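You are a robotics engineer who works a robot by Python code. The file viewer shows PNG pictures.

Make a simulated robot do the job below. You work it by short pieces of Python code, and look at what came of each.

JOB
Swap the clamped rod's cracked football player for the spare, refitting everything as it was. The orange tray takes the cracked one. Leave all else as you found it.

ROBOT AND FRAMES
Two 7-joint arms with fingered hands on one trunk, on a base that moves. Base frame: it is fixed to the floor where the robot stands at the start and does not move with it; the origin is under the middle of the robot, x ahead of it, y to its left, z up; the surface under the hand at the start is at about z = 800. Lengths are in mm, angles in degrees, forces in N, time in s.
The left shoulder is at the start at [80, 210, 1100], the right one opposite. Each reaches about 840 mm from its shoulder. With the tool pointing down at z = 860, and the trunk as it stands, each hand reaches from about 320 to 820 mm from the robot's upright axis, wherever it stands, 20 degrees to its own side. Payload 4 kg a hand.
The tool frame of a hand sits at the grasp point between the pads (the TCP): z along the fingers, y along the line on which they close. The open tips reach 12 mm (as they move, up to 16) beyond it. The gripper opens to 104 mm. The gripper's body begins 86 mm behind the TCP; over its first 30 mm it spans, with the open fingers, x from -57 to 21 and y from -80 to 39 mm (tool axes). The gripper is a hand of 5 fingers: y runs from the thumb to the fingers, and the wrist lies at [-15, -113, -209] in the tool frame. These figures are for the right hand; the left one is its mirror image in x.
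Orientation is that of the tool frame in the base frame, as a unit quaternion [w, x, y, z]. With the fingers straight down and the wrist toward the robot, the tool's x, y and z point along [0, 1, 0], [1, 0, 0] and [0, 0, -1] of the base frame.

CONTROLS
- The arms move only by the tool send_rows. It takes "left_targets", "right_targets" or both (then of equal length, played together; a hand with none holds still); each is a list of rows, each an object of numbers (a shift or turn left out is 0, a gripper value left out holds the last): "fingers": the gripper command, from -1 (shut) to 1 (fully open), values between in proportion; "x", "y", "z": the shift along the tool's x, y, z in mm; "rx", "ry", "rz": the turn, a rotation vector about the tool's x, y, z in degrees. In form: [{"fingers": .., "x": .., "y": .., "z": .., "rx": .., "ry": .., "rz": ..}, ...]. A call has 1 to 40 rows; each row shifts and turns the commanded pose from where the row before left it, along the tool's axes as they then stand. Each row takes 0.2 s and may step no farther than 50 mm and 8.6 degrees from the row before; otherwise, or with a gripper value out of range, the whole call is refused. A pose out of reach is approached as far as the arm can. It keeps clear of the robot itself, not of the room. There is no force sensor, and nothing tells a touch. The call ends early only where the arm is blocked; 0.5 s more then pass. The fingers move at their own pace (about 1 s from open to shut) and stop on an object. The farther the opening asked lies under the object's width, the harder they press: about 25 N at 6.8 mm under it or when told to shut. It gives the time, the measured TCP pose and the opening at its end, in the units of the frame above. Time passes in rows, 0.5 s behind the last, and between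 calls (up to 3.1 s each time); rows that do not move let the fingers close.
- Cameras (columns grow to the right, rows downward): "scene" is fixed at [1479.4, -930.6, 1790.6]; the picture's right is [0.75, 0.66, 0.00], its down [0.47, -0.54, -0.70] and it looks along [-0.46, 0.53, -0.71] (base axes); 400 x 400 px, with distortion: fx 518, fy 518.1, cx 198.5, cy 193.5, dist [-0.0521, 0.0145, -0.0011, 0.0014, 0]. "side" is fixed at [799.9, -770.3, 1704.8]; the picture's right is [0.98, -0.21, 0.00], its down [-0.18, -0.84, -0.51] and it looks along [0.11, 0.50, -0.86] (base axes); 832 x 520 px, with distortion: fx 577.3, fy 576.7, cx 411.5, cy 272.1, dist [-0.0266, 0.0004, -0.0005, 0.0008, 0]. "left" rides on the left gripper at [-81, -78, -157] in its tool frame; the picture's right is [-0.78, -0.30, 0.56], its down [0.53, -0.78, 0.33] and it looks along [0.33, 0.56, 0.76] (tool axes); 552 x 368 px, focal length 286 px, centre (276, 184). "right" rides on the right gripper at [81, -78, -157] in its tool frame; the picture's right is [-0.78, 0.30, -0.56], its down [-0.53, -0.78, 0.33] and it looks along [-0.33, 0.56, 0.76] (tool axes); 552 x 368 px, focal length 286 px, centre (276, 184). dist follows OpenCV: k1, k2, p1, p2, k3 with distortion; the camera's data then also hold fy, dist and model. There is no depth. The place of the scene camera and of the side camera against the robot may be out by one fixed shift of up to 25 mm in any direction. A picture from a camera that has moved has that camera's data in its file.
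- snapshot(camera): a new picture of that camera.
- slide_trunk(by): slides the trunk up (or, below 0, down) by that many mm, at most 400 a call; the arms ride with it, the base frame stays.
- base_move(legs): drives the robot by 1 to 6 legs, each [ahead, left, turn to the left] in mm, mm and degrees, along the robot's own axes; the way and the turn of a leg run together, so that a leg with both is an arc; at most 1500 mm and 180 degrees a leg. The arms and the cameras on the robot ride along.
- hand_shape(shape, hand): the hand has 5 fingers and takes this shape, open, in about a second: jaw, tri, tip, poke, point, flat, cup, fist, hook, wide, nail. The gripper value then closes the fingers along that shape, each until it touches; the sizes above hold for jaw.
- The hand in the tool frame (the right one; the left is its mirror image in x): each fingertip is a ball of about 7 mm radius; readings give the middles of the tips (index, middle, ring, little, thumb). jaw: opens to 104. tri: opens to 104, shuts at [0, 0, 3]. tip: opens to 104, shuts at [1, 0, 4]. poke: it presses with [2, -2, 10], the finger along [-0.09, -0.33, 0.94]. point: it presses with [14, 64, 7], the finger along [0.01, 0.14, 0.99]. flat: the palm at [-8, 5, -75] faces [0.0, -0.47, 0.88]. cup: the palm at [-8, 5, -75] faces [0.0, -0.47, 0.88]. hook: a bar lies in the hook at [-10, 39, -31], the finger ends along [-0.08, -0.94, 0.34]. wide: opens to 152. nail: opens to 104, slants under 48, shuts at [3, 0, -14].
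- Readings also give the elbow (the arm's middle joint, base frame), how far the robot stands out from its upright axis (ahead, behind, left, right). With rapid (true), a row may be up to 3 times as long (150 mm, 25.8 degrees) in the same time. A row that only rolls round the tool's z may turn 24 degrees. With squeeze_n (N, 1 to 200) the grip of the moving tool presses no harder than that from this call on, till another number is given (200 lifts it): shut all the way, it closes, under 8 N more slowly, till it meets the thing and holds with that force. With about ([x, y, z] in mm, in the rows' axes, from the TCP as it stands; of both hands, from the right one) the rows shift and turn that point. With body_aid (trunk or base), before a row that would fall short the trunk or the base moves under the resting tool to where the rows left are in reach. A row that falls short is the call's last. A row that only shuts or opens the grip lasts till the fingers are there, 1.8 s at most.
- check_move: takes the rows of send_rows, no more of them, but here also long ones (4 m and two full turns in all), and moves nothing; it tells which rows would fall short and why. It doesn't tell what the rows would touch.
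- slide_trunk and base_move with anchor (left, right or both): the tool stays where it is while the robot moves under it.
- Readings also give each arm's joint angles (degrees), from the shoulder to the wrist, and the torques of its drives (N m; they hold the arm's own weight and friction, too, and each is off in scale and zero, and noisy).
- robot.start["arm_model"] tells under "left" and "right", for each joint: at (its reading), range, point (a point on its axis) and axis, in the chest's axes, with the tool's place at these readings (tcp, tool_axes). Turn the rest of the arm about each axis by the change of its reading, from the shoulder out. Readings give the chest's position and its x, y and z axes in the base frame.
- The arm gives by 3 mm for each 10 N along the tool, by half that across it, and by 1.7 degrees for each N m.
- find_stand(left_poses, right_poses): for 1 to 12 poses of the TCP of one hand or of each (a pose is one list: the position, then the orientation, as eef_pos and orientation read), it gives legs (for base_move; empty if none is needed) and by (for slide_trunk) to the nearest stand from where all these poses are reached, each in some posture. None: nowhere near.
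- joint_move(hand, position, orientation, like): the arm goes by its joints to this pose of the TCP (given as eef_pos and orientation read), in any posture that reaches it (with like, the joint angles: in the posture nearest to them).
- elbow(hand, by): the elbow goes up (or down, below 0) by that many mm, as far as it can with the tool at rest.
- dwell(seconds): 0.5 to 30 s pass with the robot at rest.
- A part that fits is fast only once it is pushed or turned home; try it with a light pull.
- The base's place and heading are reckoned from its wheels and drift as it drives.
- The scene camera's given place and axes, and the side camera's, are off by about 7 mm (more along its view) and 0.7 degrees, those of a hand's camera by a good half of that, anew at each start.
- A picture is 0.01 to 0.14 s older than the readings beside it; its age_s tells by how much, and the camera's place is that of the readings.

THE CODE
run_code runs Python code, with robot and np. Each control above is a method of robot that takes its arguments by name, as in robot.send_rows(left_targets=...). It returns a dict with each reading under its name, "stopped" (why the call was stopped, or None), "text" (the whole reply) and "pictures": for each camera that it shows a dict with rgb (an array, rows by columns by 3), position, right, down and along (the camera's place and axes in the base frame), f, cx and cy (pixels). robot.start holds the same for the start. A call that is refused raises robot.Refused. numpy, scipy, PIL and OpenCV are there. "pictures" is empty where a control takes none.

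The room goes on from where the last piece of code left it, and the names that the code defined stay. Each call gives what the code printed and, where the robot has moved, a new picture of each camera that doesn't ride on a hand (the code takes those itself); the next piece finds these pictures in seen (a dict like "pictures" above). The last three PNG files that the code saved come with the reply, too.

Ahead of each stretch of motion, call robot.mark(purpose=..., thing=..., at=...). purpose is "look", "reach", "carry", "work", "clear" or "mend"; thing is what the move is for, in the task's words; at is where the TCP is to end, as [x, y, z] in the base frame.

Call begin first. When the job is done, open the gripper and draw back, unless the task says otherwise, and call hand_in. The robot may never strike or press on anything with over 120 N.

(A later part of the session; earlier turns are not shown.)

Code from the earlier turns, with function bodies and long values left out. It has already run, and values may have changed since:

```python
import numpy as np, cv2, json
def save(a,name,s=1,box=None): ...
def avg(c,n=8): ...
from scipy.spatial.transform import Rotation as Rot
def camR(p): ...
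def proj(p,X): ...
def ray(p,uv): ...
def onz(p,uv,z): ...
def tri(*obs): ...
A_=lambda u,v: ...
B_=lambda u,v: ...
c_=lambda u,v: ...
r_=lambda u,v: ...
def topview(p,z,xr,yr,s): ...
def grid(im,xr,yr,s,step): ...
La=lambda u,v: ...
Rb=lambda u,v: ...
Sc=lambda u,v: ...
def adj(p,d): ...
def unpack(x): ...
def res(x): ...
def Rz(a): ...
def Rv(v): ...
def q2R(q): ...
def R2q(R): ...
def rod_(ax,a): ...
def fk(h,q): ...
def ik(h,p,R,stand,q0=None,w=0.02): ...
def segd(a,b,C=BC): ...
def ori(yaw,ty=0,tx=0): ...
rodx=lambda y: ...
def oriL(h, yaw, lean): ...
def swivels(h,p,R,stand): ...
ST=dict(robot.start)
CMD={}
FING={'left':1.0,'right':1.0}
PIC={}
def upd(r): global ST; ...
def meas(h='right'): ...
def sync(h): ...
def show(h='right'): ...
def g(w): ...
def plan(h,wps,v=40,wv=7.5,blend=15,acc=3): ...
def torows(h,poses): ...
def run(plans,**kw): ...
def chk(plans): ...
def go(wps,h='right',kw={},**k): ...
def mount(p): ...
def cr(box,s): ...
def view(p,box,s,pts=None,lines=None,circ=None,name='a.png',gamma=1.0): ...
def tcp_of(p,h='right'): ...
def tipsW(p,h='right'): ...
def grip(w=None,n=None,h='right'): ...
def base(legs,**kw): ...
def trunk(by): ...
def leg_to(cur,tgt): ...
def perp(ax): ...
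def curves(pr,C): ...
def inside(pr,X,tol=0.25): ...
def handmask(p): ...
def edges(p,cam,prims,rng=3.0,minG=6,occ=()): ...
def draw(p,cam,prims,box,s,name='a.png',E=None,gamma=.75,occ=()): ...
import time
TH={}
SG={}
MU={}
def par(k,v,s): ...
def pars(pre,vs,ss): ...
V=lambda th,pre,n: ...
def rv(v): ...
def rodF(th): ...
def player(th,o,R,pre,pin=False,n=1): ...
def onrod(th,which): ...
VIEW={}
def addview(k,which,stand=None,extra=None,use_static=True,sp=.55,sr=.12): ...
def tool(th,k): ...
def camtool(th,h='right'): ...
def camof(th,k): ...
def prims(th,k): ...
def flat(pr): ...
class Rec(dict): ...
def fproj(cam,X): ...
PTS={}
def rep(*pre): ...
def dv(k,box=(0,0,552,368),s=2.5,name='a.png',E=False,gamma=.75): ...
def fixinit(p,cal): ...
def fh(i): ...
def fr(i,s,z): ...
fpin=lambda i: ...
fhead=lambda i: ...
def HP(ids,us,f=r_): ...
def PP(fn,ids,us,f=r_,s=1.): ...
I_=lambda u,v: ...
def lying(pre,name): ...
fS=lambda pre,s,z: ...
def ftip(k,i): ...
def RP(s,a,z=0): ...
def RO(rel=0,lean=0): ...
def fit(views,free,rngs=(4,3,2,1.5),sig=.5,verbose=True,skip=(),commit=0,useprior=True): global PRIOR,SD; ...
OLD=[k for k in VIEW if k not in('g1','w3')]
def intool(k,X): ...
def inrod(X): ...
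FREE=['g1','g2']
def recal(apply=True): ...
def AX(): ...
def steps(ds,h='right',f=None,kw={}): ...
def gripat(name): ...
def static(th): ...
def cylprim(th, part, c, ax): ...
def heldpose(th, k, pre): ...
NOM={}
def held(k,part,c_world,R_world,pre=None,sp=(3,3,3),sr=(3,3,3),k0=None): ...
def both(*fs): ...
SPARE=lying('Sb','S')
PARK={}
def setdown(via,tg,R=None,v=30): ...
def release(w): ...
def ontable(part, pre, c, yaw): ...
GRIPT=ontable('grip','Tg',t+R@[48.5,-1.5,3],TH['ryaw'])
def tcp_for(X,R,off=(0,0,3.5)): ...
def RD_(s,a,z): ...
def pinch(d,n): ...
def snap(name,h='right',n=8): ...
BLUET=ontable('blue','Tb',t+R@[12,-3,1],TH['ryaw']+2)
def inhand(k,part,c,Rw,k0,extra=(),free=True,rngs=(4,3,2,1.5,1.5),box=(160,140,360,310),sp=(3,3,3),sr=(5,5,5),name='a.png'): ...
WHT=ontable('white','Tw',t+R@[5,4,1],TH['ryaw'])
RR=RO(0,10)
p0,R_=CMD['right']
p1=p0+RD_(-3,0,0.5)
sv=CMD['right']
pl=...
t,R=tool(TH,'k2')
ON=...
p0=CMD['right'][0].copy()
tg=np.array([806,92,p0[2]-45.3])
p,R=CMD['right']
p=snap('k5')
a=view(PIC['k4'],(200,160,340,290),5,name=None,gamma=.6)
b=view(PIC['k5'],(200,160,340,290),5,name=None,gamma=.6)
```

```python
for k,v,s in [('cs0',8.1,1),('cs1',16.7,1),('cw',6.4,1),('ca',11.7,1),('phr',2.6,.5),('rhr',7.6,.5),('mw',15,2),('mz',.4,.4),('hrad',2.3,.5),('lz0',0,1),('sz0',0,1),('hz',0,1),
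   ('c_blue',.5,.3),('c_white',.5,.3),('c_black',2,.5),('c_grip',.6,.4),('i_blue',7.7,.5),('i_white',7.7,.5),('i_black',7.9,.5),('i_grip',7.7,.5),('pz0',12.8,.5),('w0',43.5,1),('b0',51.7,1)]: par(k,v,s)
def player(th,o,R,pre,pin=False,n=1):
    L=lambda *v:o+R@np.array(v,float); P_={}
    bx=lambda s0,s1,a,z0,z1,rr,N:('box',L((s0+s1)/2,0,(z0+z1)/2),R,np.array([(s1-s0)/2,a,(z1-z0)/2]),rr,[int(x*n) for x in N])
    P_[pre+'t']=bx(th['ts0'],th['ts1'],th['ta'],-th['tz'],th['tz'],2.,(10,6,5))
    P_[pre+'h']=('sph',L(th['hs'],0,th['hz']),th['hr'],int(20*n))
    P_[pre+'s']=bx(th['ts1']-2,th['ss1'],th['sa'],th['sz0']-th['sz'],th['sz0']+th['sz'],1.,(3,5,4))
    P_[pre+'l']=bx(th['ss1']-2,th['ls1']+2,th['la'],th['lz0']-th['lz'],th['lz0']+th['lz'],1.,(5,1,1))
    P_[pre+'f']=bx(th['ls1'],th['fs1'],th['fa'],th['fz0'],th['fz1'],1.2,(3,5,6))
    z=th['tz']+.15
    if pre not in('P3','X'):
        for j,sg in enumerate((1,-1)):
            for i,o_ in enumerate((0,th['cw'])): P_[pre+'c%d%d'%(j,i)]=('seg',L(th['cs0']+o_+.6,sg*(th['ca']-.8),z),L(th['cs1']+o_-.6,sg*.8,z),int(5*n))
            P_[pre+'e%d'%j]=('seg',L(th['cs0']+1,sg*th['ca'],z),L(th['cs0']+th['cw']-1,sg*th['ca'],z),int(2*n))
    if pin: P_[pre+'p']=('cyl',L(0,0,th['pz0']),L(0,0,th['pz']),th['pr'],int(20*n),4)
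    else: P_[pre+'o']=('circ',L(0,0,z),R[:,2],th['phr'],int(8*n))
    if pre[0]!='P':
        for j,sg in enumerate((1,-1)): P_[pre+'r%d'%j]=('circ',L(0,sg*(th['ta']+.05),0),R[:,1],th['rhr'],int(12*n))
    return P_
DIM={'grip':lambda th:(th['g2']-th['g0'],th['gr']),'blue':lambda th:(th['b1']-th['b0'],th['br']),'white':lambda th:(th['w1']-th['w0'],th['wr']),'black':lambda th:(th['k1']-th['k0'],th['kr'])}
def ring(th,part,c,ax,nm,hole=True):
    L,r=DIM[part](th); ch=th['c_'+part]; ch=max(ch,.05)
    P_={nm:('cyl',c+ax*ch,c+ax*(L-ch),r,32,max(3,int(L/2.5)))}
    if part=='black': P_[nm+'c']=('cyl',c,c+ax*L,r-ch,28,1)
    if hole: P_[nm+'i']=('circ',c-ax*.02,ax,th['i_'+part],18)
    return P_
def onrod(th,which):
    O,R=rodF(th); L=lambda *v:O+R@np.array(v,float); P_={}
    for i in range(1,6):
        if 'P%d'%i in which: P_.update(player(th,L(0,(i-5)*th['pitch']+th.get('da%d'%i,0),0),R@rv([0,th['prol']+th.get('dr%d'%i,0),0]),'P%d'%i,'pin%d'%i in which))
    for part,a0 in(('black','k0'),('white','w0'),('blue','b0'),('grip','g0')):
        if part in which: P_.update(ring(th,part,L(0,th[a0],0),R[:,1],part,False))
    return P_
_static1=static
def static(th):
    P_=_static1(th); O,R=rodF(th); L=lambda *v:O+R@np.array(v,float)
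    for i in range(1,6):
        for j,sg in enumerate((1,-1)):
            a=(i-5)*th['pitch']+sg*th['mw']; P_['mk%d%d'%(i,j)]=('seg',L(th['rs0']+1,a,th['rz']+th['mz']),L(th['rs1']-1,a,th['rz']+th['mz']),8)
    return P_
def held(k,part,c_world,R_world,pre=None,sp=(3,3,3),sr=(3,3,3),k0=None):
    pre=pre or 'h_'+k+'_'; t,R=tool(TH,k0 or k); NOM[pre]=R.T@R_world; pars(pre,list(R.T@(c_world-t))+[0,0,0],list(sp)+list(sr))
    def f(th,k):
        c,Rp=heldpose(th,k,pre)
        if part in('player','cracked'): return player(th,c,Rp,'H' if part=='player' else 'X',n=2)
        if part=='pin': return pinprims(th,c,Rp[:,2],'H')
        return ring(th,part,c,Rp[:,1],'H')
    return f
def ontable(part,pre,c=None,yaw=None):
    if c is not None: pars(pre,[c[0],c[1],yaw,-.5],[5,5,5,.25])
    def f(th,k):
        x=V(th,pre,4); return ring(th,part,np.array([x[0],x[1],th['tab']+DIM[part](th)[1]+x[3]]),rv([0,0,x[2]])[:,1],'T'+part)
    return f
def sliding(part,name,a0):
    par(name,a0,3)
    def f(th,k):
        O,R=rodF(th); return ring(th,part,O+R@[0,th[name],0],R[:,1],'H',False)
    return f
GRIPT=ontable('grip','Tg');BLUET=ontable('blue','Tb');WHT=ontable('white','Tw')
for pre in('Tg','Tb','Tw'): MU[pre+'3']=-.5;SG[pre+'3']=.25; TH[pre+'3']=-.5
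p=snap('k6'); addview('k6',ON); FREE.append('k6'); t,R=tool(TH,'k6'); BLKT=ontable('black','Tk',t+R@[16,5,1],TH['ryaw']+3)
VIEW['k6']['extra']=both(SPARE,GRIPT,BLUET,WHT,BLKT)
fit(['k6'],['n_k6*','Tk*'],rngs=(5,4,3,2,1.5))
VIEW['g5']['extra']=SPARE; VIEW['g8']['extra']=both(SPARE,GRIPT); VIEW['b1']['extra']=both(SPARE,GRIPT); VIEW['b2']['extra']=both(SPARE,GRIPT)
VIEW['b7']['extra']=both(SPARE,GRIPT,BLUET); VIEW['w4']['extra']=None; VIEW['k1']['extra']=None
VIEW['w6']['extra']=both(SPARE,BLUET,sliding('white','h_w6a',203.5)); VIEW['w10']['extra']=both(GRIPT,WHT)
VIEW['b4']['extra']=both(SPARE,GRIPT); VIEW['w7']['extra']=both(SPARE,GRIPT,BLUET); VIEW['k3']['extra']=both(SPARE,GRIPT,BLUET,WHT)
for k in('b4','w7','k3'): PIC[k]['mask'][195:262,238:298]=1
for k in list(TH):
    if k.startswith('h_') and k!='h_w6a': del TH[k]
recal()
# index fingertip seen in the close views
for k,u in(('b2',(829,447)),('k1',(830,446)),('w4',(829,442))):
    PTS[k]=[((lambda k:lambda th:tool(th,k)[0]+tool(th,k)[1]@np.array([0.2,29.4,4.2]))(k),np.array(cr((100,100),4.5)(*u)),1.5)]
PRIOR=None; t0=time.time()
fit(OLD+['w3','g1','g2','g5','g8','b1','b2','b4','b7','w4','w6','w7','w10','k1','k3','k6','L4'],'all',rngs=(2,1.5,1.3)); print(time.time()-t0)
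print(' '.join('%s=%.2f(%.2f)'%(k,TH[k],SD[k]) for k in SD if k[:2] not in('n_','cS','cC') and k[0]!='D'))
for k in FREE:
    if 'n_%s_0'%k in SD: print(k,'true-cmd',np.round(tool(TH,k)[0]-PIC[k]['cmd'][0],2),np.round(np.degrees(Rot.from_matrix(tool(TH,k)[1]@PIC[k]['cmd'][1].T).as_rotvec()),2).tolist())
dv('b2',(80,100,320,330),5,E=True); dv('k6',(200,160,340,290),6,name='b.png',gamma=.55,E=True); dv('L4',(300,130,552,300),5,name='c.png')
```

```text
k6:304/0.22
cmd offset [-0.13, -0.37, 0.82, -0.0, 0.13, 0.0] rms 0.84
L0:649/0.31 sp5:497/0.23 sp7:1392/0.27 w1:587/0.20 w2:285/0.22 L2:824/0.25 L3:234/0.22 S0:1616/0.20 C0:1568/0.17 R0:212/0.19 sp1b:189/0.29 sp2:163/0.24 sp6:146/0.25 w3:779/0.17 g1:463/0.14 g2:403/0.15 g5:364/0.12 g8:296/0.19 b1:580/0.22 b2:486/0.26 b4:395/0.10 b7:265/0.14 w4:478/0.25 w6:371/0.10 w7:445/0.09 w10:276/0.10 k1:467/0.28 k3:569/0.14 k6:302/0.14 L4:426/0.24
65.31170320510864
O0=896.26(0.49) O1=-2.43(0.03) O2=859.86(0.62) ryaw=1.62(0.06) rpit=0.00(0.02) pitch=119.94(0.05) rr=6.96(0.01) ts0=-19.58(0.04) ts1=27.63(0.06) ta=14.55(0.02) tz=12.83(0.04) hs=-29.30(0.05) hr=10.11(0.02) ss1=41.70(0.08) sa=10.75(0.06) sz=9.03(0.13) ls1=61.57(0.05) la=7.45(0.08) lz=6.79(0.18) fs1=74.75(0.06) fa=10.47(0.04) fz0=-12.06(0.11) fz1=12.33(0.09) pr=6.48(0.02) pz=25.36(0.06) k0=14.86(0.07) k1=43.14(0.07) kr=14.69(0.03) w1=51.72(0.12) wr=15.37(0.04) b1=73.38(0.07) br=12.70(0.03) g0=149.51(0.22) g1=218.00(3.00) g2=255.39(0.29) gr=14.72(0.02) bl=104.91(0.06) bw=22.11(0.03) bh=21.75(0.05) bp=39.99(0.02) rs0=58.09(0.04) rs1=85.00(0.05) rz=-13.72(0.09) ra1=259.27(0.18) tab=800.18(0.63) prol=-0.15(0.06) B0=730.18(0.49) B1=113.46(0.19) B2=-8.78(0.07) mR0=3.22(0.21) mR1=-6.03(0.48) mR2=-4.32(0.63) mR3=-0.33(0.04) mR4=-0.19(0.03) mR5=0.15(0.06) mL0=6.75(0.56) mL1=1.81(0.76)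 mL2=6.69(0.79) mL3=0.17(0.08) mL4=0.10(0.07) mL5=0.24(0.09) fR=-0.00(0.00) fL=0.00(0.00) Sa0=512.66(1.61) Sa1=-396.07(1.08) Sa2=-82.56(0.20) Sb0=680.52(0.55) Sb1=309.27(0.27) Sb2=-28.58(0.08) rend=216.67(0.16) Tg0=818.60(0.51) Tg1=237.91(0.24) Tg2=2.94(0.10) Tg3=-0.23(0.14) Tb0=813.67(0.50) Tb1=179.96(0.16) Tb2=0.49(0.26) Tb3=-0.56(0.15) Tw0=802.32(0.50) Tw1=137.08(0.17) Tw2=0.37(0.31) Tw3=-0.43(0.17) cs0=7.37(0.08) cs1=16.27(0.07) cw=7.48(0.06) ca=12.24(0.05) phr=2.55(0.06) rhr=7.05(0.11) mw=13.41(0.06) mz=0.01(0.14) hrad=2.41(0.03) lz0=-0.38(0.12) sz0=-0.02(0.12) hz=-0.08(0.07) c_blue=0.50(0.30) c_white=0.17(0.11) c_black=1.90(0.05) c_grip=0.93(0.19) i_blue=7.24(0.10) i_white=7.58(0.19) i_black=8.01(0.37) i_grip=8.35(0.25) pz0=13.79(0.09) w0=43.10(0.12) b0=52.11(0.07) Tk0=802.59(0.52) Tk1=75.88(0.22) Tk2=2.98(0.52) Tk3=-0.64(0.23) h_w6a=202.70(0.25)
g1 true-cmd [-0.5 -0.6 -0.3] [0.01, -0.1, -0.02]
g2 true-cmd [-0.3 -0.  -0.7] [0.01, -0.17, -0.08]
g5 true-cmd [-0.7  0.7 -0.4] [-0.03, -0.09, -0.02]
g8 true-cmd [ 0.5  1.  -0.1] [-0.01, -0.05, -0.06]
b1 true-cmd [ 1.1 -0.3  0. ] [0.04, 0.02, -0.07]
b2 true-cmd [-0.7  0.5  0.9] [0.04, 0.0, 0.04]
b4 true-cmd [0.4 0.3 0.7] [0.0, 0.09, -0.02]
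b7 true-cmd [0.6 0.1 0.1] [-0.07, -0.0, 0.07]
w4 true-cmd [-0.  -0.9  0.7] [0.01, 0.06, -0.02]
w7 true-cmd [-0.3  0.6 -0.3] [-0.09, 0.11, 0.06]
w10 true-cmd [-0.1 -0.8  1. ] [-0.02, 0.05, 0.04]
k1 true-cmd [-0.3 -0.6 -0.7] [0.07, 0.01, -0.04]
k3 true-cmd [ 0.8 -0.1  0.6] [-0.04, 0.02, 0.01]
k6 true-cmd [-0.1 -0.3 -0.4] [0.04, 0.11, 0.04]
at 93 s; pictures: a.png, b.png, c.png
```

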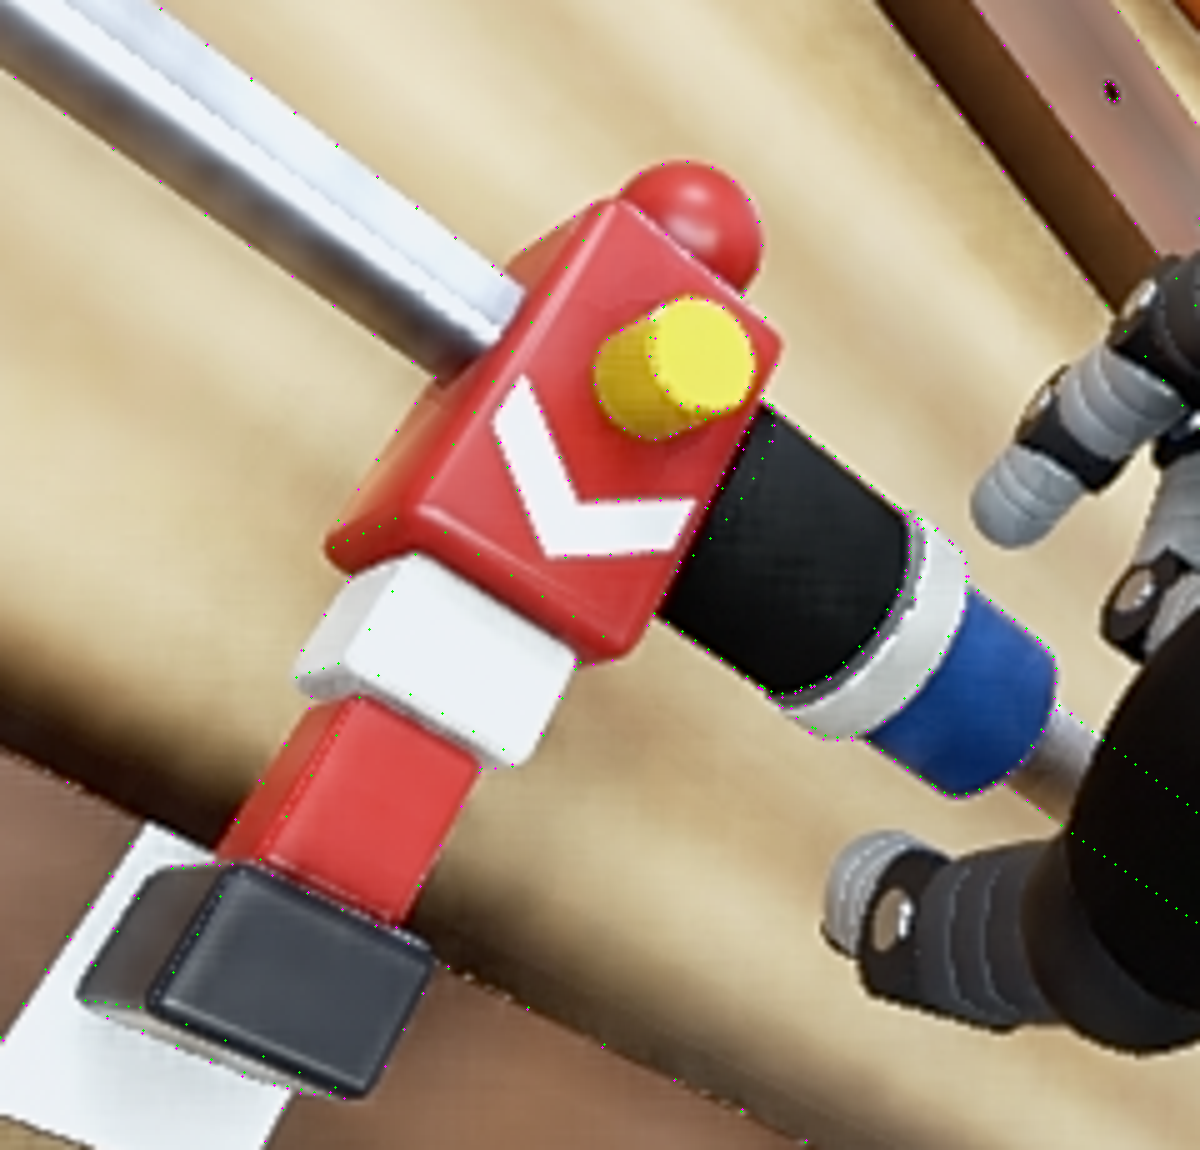

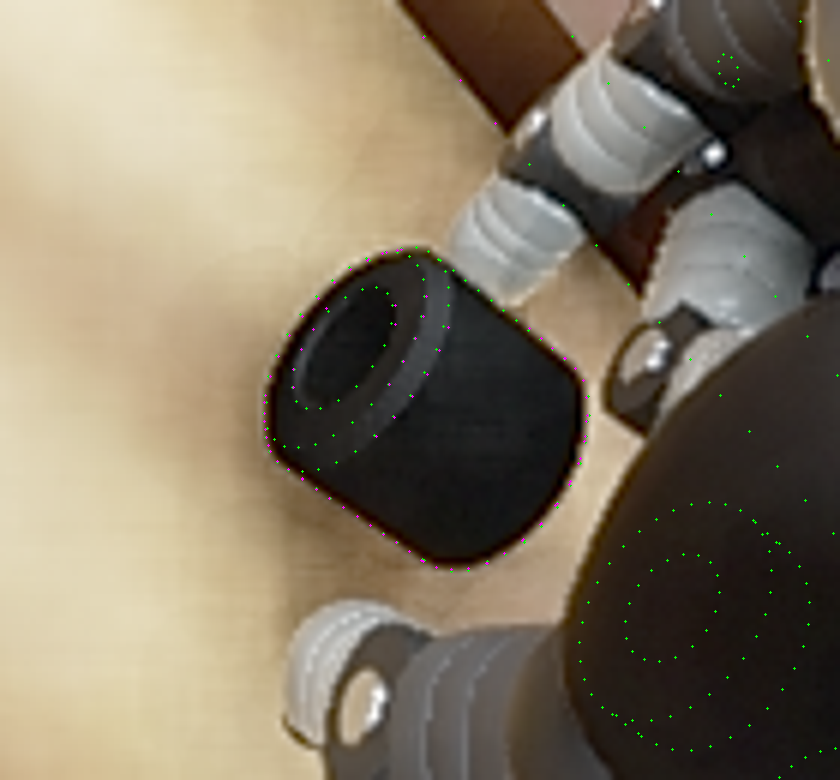

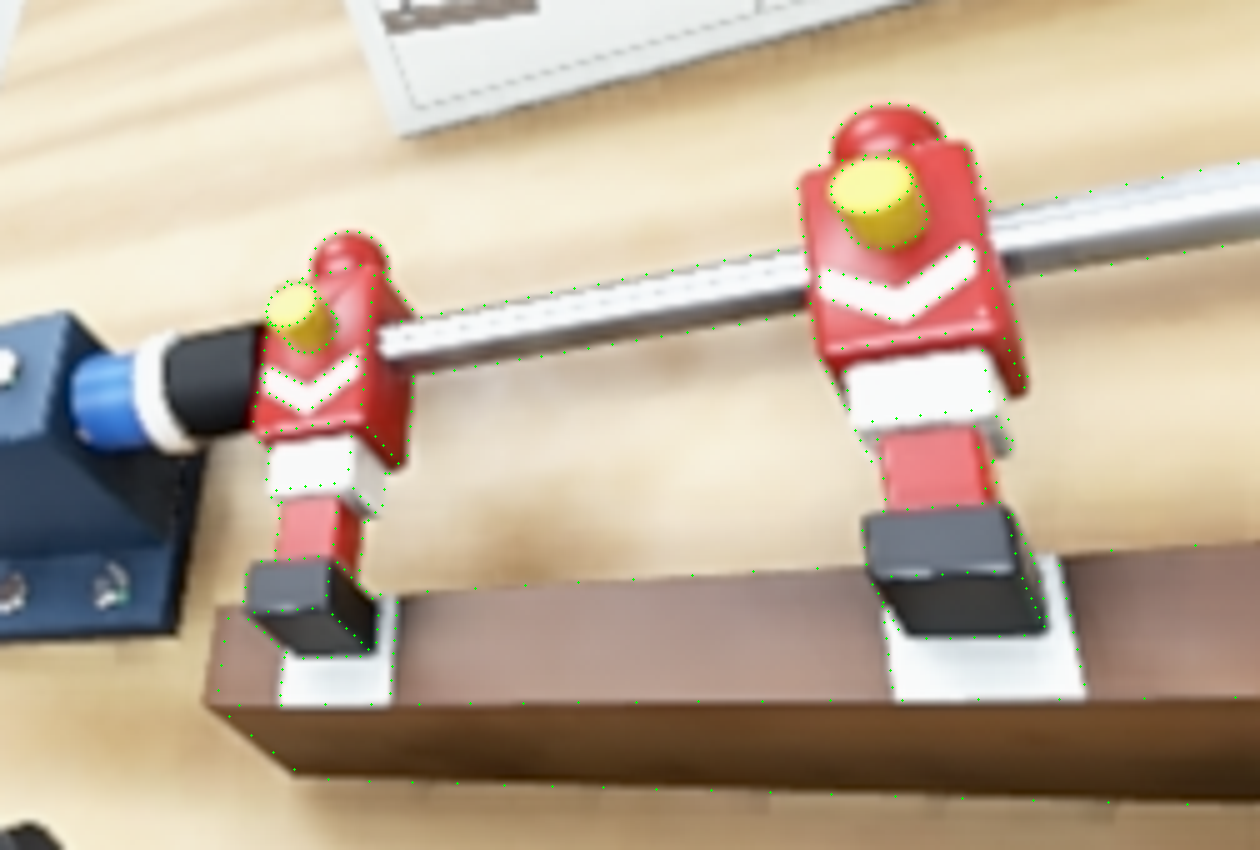

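```python
import inspect, types
_fit_code=fit.__code__
fit.__code__=_fit_code.replace(co_consts=tuple(0.0003 if (isinstance(c,float) and c==0.01) else c for c in _fit_code.co_consts))
print([c for c in fit.__code__.co_consts if isinstance(c,float)])
BASEV=OLD+['w3','g1','g2','g5','g8','b1','b2','b4','b7','w4','w6','w7','w10','k1','k3','k6']
fit(BASEV,'all',rngs=(1.3,1.3),verbose=False,useprior=False,commit=.2)
rep('O*','ryaw','rpit','B*','tab','mR*','Tw*','Tk*','rz','pz','bh')
RPn=RO(90,10); tg=tcp_for(RP(0,0,20.8),RPn)
p0,R_=CMD['right']; p1=p0+RD_(-3,0,0.5)
wp=[(p1+[0,0,30],None,48),(p0+[10,-5,85],RO(10,10),40),(tg+[0,0,40],RPn,32)]
pl=plan('right',wp,v=35); print(len(pl)); chk({'right':pl})
ex=[(tg,RPn,0),(tcp_for(RP(18,0,0),RPn),RPn,0),(tcp_for(RP(18,130,0),RPn),RPn,0),(tcp_for(RP(18,250,0),RPn),RPn,0),(np.array([825,30,820.]),RPn,0),(tcp_for(RP(18,-240,0),RPn),RPn,0),(tcp_for(RP(18,250,0),RPn),RPn,0)]
chk({'right':pl+ex})
```

```text
[1.2, 0.0003, 0.45, 0.35]
O0=896.46(0.54) O1=-2.24(0.51) O2=859.89(0.74) ryaw=1.65(0.07) rpit=-0.01(0.02) pz=25.36(0.06) bh=21.76(0.05) rz=-13.68(0.10) tab=800.15(0.74) B0=730.29(0.54) B1=113.58(0.49) B2=-8.76(0.08) mR0=3.03(0.49) mR1=-6.22(0.53) mR2=-4.36(0.77) mR3=-0.33(0.04) mR4=-0.19(0.03) mR5=0.13(0.07) Tw0=802.32(0.56) Tw1=137.34(0.50) Tw2=0.40(0.31) Tw3=-0.30(0.17) Tk0=802.75(0.57) Tk1=76.04(0.52) Tk2=3.07(0.52) Tk3=-0.62(0.23)
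15
check: every row is in reach
right fingertips at the last pose, as now bent (base frame): [[898.0, -31.0, 920.0], [898.0, 2.0, 972.0], [883.0, 4.0, 983.0], [872.0, 5.0, 991.0], [896.0, 26.0, 921.0]]
check: every row is in reach
right fingertips at the last pose, as now bent (base frame): [[909.0, 220.0, 859.0], [909.0, 252.0, 911.0], [894.0, 254.0, 922.0], [883.0, 255.0, 930.0], [907.0, 277.0, 860.0]]
at 93 s; pictures: scene, side
```

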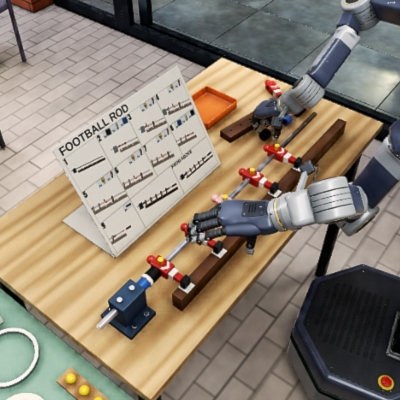

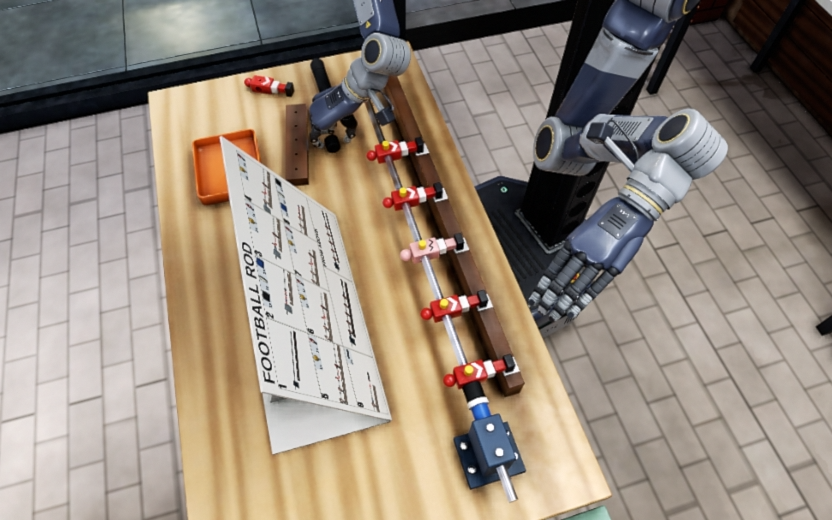

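```python
RPn=RO(90,10); tg=tcp_for(RP(0,0,20.8),RPn)
robot.mark(purpose='reach',thing='pin of the outer player',at=tg.tolist())
p0,R_=CMD['right']; p1=p0+RD_(-3,0,0.5)
pl=[(p1,R_,g(48))]; sv=CMD['right']; CMD['right']=[p1,R_]; FING['right']=g(48)
pl+=plan('right',[(p1+[0,0,30],None,48),(p0+[10,-5,90],RO(10,10),40),(tg+[0,0,45],RO(85,10),30),(tg+[0,0,16],RPn,28)],v=35); CMD['right']=sv
run({'right':pl}); show()
TAB=[SPARE,GRIPT,BLUET,WHT,BLKT]
def look(k,extra=None,free=True,more=(),rngs=(3,2,1.5,1.3),box=(100,100,380,320),s=4.5,name='a.png'):
    p=snap(k); p['free']=free; addview(k,ON,None,both(*(TAB if extra is None else extra)),sp=.7 if free else 1.,sr=.12 if free else .25)
    if free: FREE.append(k)
    fit([k],['n_%s_*'%k]+list(more),rngs=rngs); t,R=tool(TH,k)
    print(k,'pinch in rod',np.round(inrod(t+R@[0,0,3.5]),2).tolist(),'true-cmd',np.round(rodF(TH)[1].T@(t-CMD['right'][0]),2).tolist(),np.round(np.degrees(Rot.from_matrix(R@CMD['right'][1].T).as_rotvec()),2).tolist()); rep(*more) if more else 0
    if name: dv(k,box,s,name=name)
look('p1',box=(0,0,552,368),s=2.5)
```

```text
t 96.9 right pos [897.6  -1.5 899.2] err [ 0.5  0.7 -0.9] rot err [0.02, -0.13, -0.15] w 29.1
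   q [22.9, 96.5, -128.7, 103.1, 55.5, -15.9, 25.5] elbow [889.2, 345.4, 1295.6] chest [1303.9, 91.9, 1251.2]
   tips [[1.7, 20.7, 4.4], [-9.2, -4.2, -46.7], [-25.0, -7.5, -56.5], [-36.5, -8.3, -61.9], [0.2, -21.0, 2.5]] tq [-1.12, 11.73, 4.09, 1.04, -0.07, 0.67, 0.29]
p1:831/0.19
p1 pinch in rod [0.36, 0.59, 36.86] true-cmd [0.36, 0.59, 0.06] [0.0, -0.09, -0.11]
at 97 s; pictures: scene, side, a.png
```

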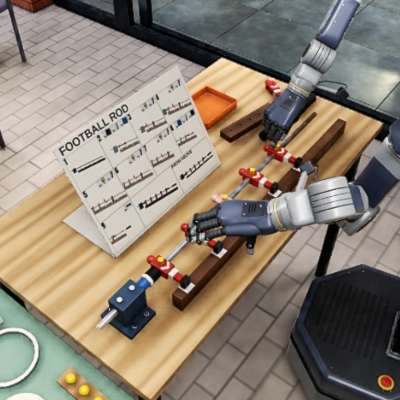

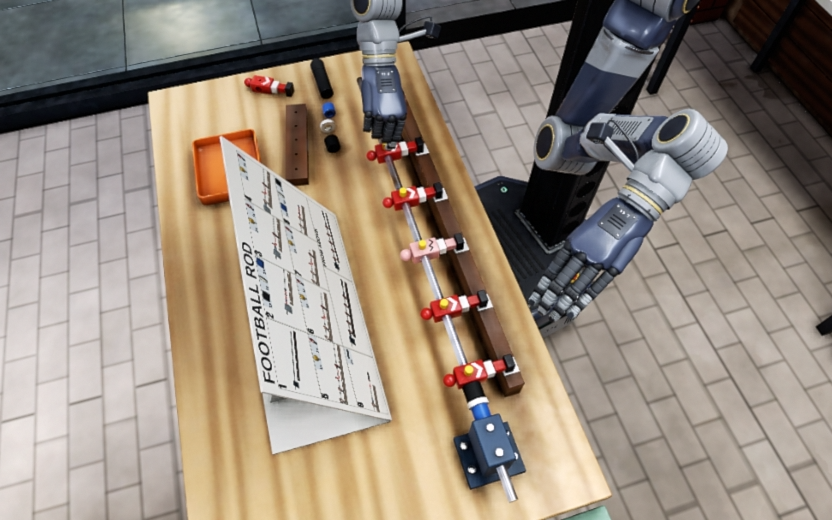

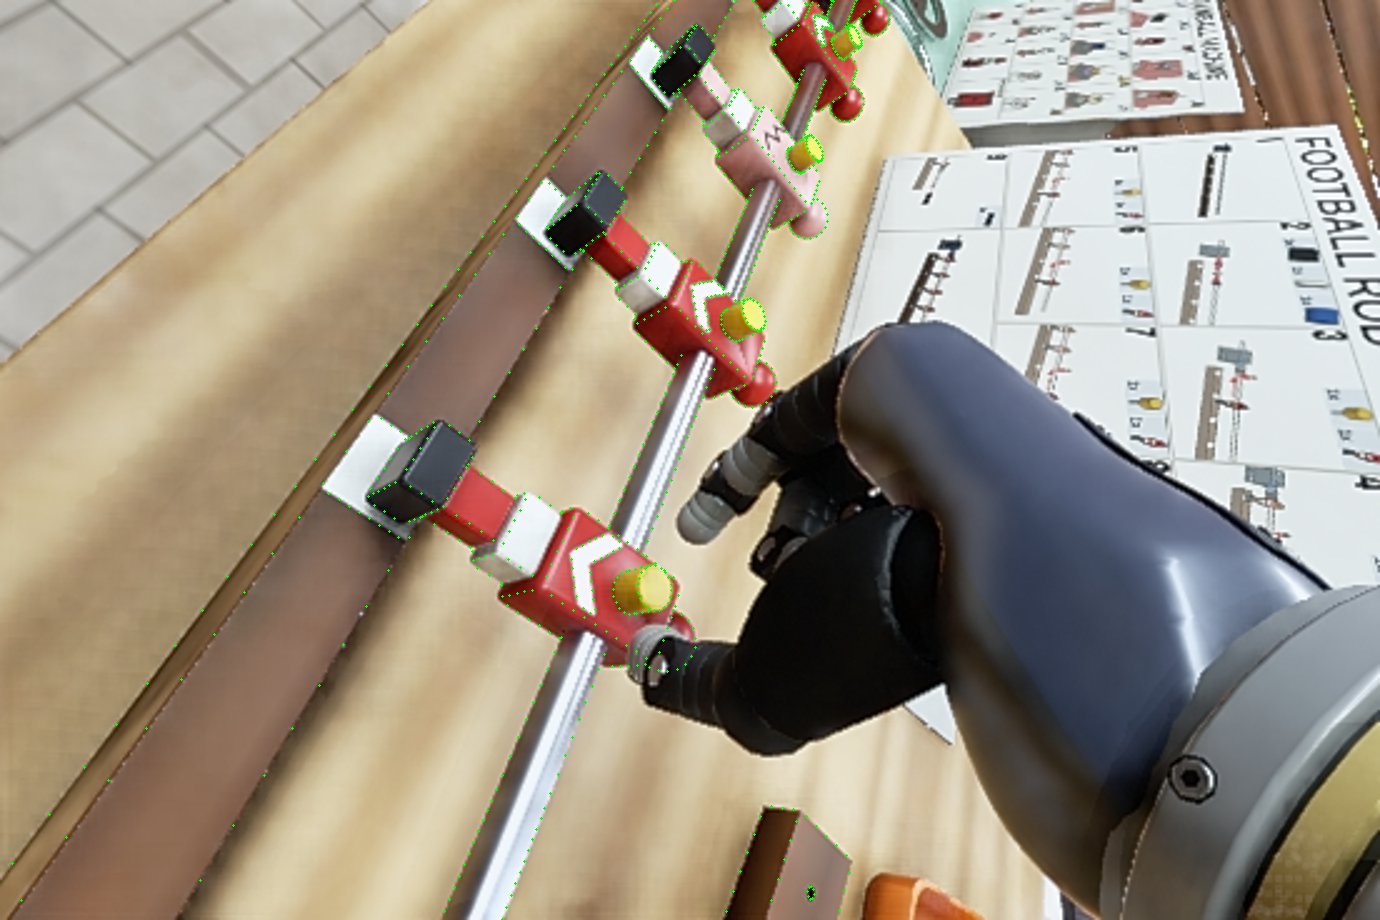

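```python
go([(CMD['right'][0]+RD_(-.8,.2,-16),None,24)],v=10)
look('p2',name='b.png',box=(140,120,360,320),s=5)
t,R=tool(TH,'p2'); x=inrod(t+R@[0,0,3.5]); d=np.array([-.5,.7,20.8])-x; print('corr',d)
pinch(RD_(*d) if np.linalg.norm(d)>.6 else np.zeros(3),15)
look('p3',free=False,box=(140,120,360,320),s=5)
```

```text
t 98.1 right pos [897.1  -1.5 883.8] err [ 0.8  0.6 -0.3] rot err [0.02, -0.13, -0.15] w 24.3
   q [23.4, 92.6, -128.7, 101.4, 52.6, -16.6, 25.3] elbow [886.8, 347.0, 1276.7] chest [1304.0, 91.9, 1251.2]
   tips [[-0.6, 15.7, 3.5], [-8.1, -3.3, -48.1], [-25.0, -7.5, -56.5], [-36.5, -8.3, -61.9], [0.5, -17.6, 1.4]] tq [-1.11, 11.31, 4.19, 0.6, -0.05, 0.77, 0.23]
p2:743/0.20
p2 pinch in rod [0.05, 0.91, 20.57] true-cmd [0.84, 0.71, -0.23] [0.01, -0.07, -0.18]
corr [-0.5 -0.2  0.2]
t 99.3 right pos [896.   -3.7 884.5] err [ 0.3 -1.4  0.1] rot err [-0.1, -0.13, -0.14] w 18.7
   q [23.3, 92.8, -128.8, 101.2, 52.9, -16.3, 25.2] elbow [888.8, 346.4, 1276.9] chest [1304.2, 91.9, 1251.2]
   tips [[0.7, 12.5, 3.1], [-8.2, -4.2, -53.8], [-25.0, -6.1, -61.1], [-36.0, -6.7, -67.1], [0.8, -11.5, 0.2]] tq [-0.02, 10.57, 3.01, 0.98, -0.11, 0.34, 0.25]
p3:725/0.21
p3 pinch in rod [-0.91, -0.17, 21.22] true-cmd [0.44, -0.16, 0.18] [-0.08, -0.07, -0.2]
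at 99 s; pictures: scene, side, b.png, a.png
```

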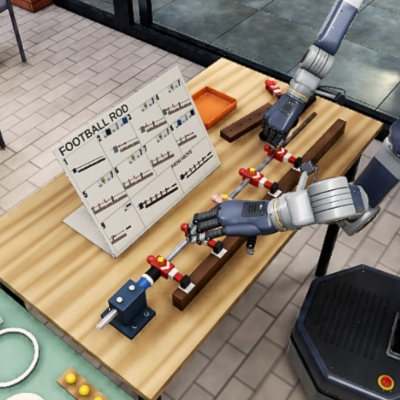

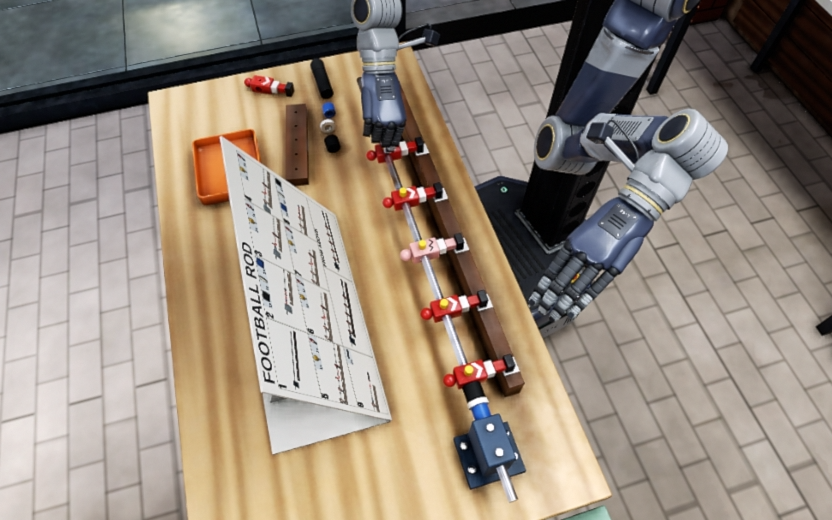

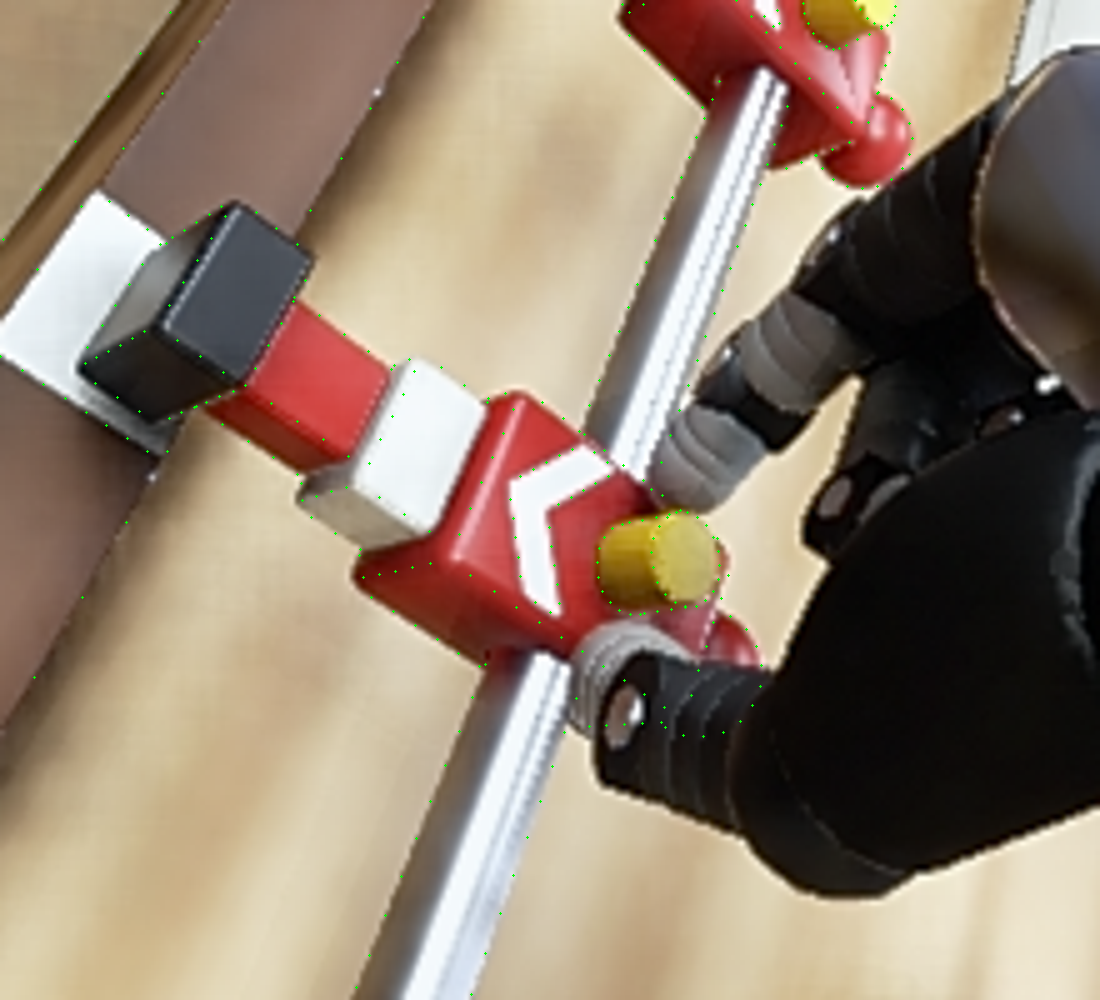

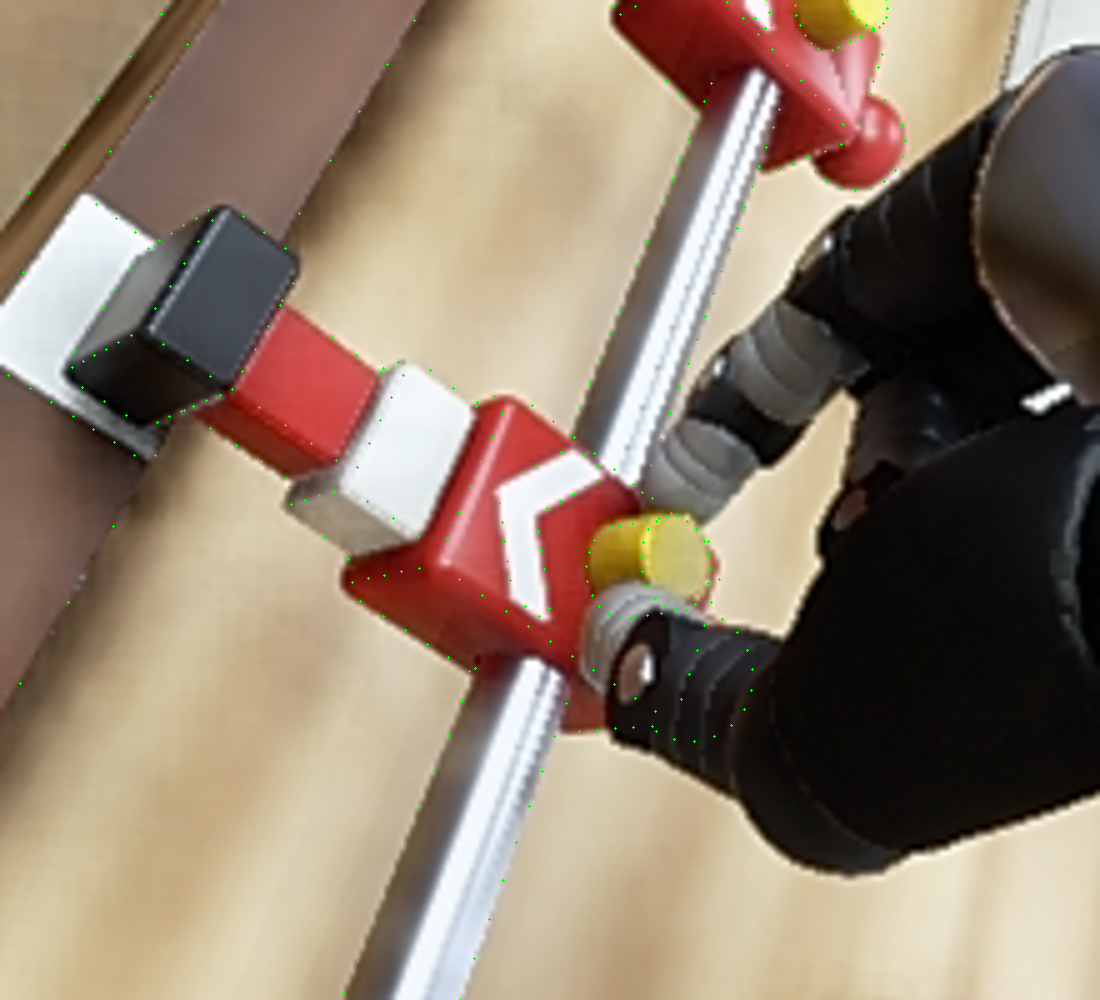

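```python
robot.mark(purpose='work',thing='pin of the outer player: pull it out',at=(CMD['right'][0]+[0,0,38]).tolist())
steps([[0,0,d] for d in(1.5,2.5,3,3)])
p=snap('p4'); view(p,(200,160,340,290),7,gamma=.7)
```

```text
t 100.6 right pos [895.8  -4.2 892.2] err [ 0.1 -1.9 -2.2] rot err [0.02, -0.13, -0.15] w 14.1
   q [22.9, 95.0, -128.7, 102.1, 54.8, -16.0, 25.1] elbow [890.5, 345.1, 1291.0] chest [1304.1, 91.9, 1251.3]
   tips [[2.5, 10.5, 2.3], [-8.7, -2.7, -58.0], [-25.3, -5.5, -64.5], [-37.5, -5.9, -70.3], [0.0, -11.6, 2.3]] tq [-0.59, 11.89, 4.66, 0.43, -0.07, 0.97, 0.19]
at 101 s; pictures: scene, side, a.png
```

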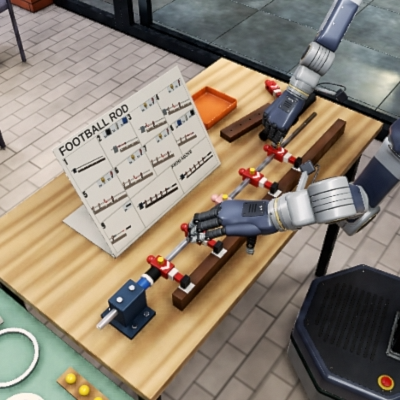

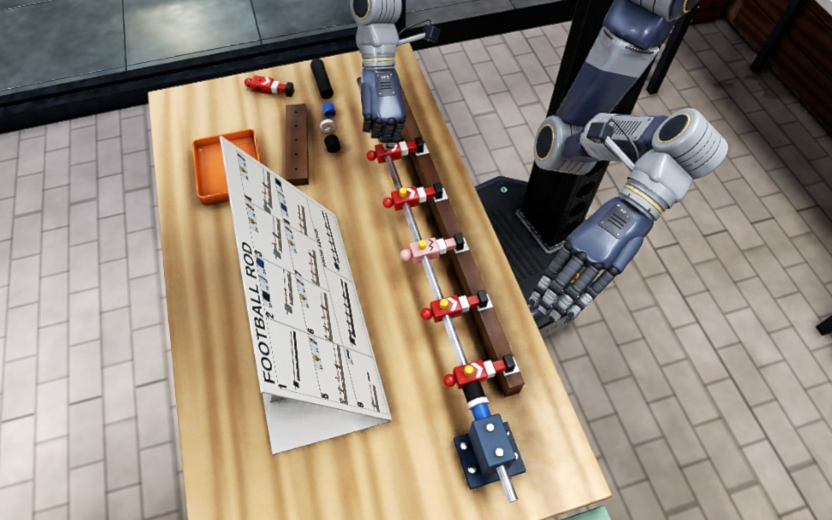

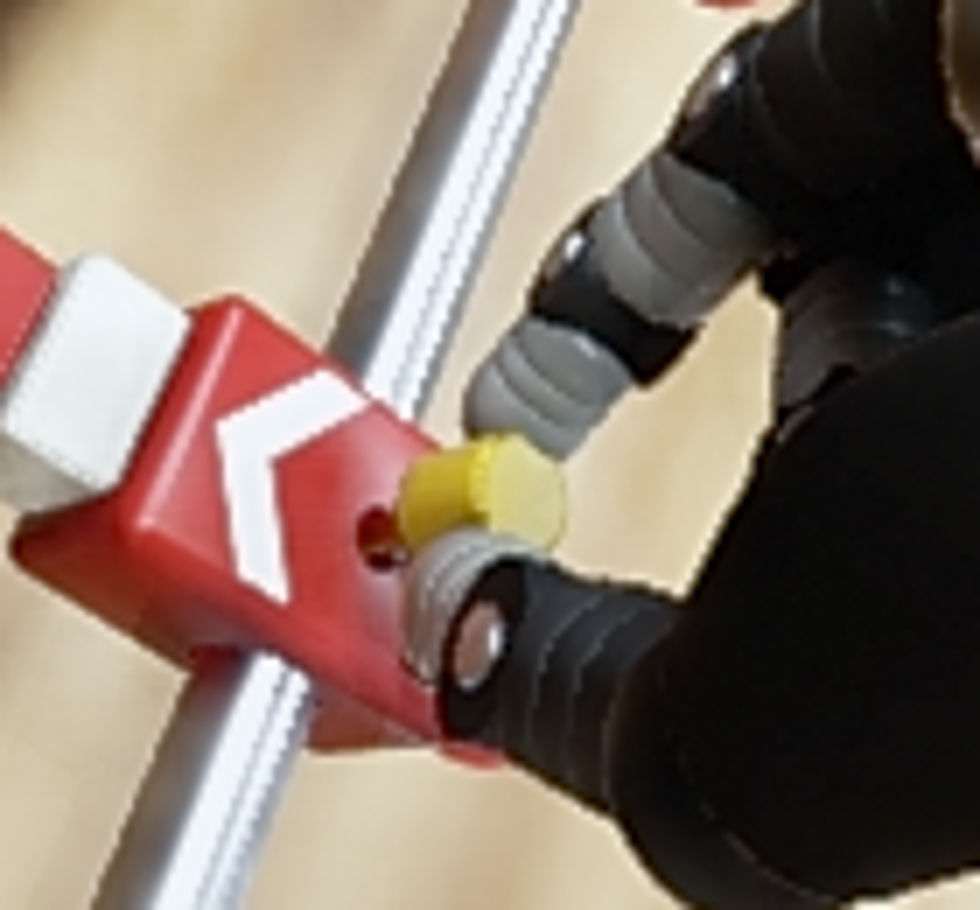

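```python
go([(CMD['right'][0]+[0,0,30],None)],v=10)
p=snap('p5'); view(p,(200,180,320,290),9,gamma=.7)
```

```text
t 102.1 right pos [897.1  -4.1 924.3] err [ 1.4 -1.8 -0.1] rot err [0.02, -0.13, -0.15] w 14.0
   q [21.2, 103.7, -129.8, 105.0, 61.2, -13.1, 26.1] elbow [897.4, 334.0, 1335.3] chest [1302.9, 93.6, 1251.7]
   tips [[2.5, 10.5, 2.3], [-8.7, -2.7, -58.0], [-25.3, -5.5, -64.5], [-37.2, -6.1, -71.1], [0.0, -11.6, 2.3]] tq [-1.0, 11.33, 3.85, -0.04, -0.03, 0.75, 0.21]
at 102 s; pictures: scene, side, a.png
```

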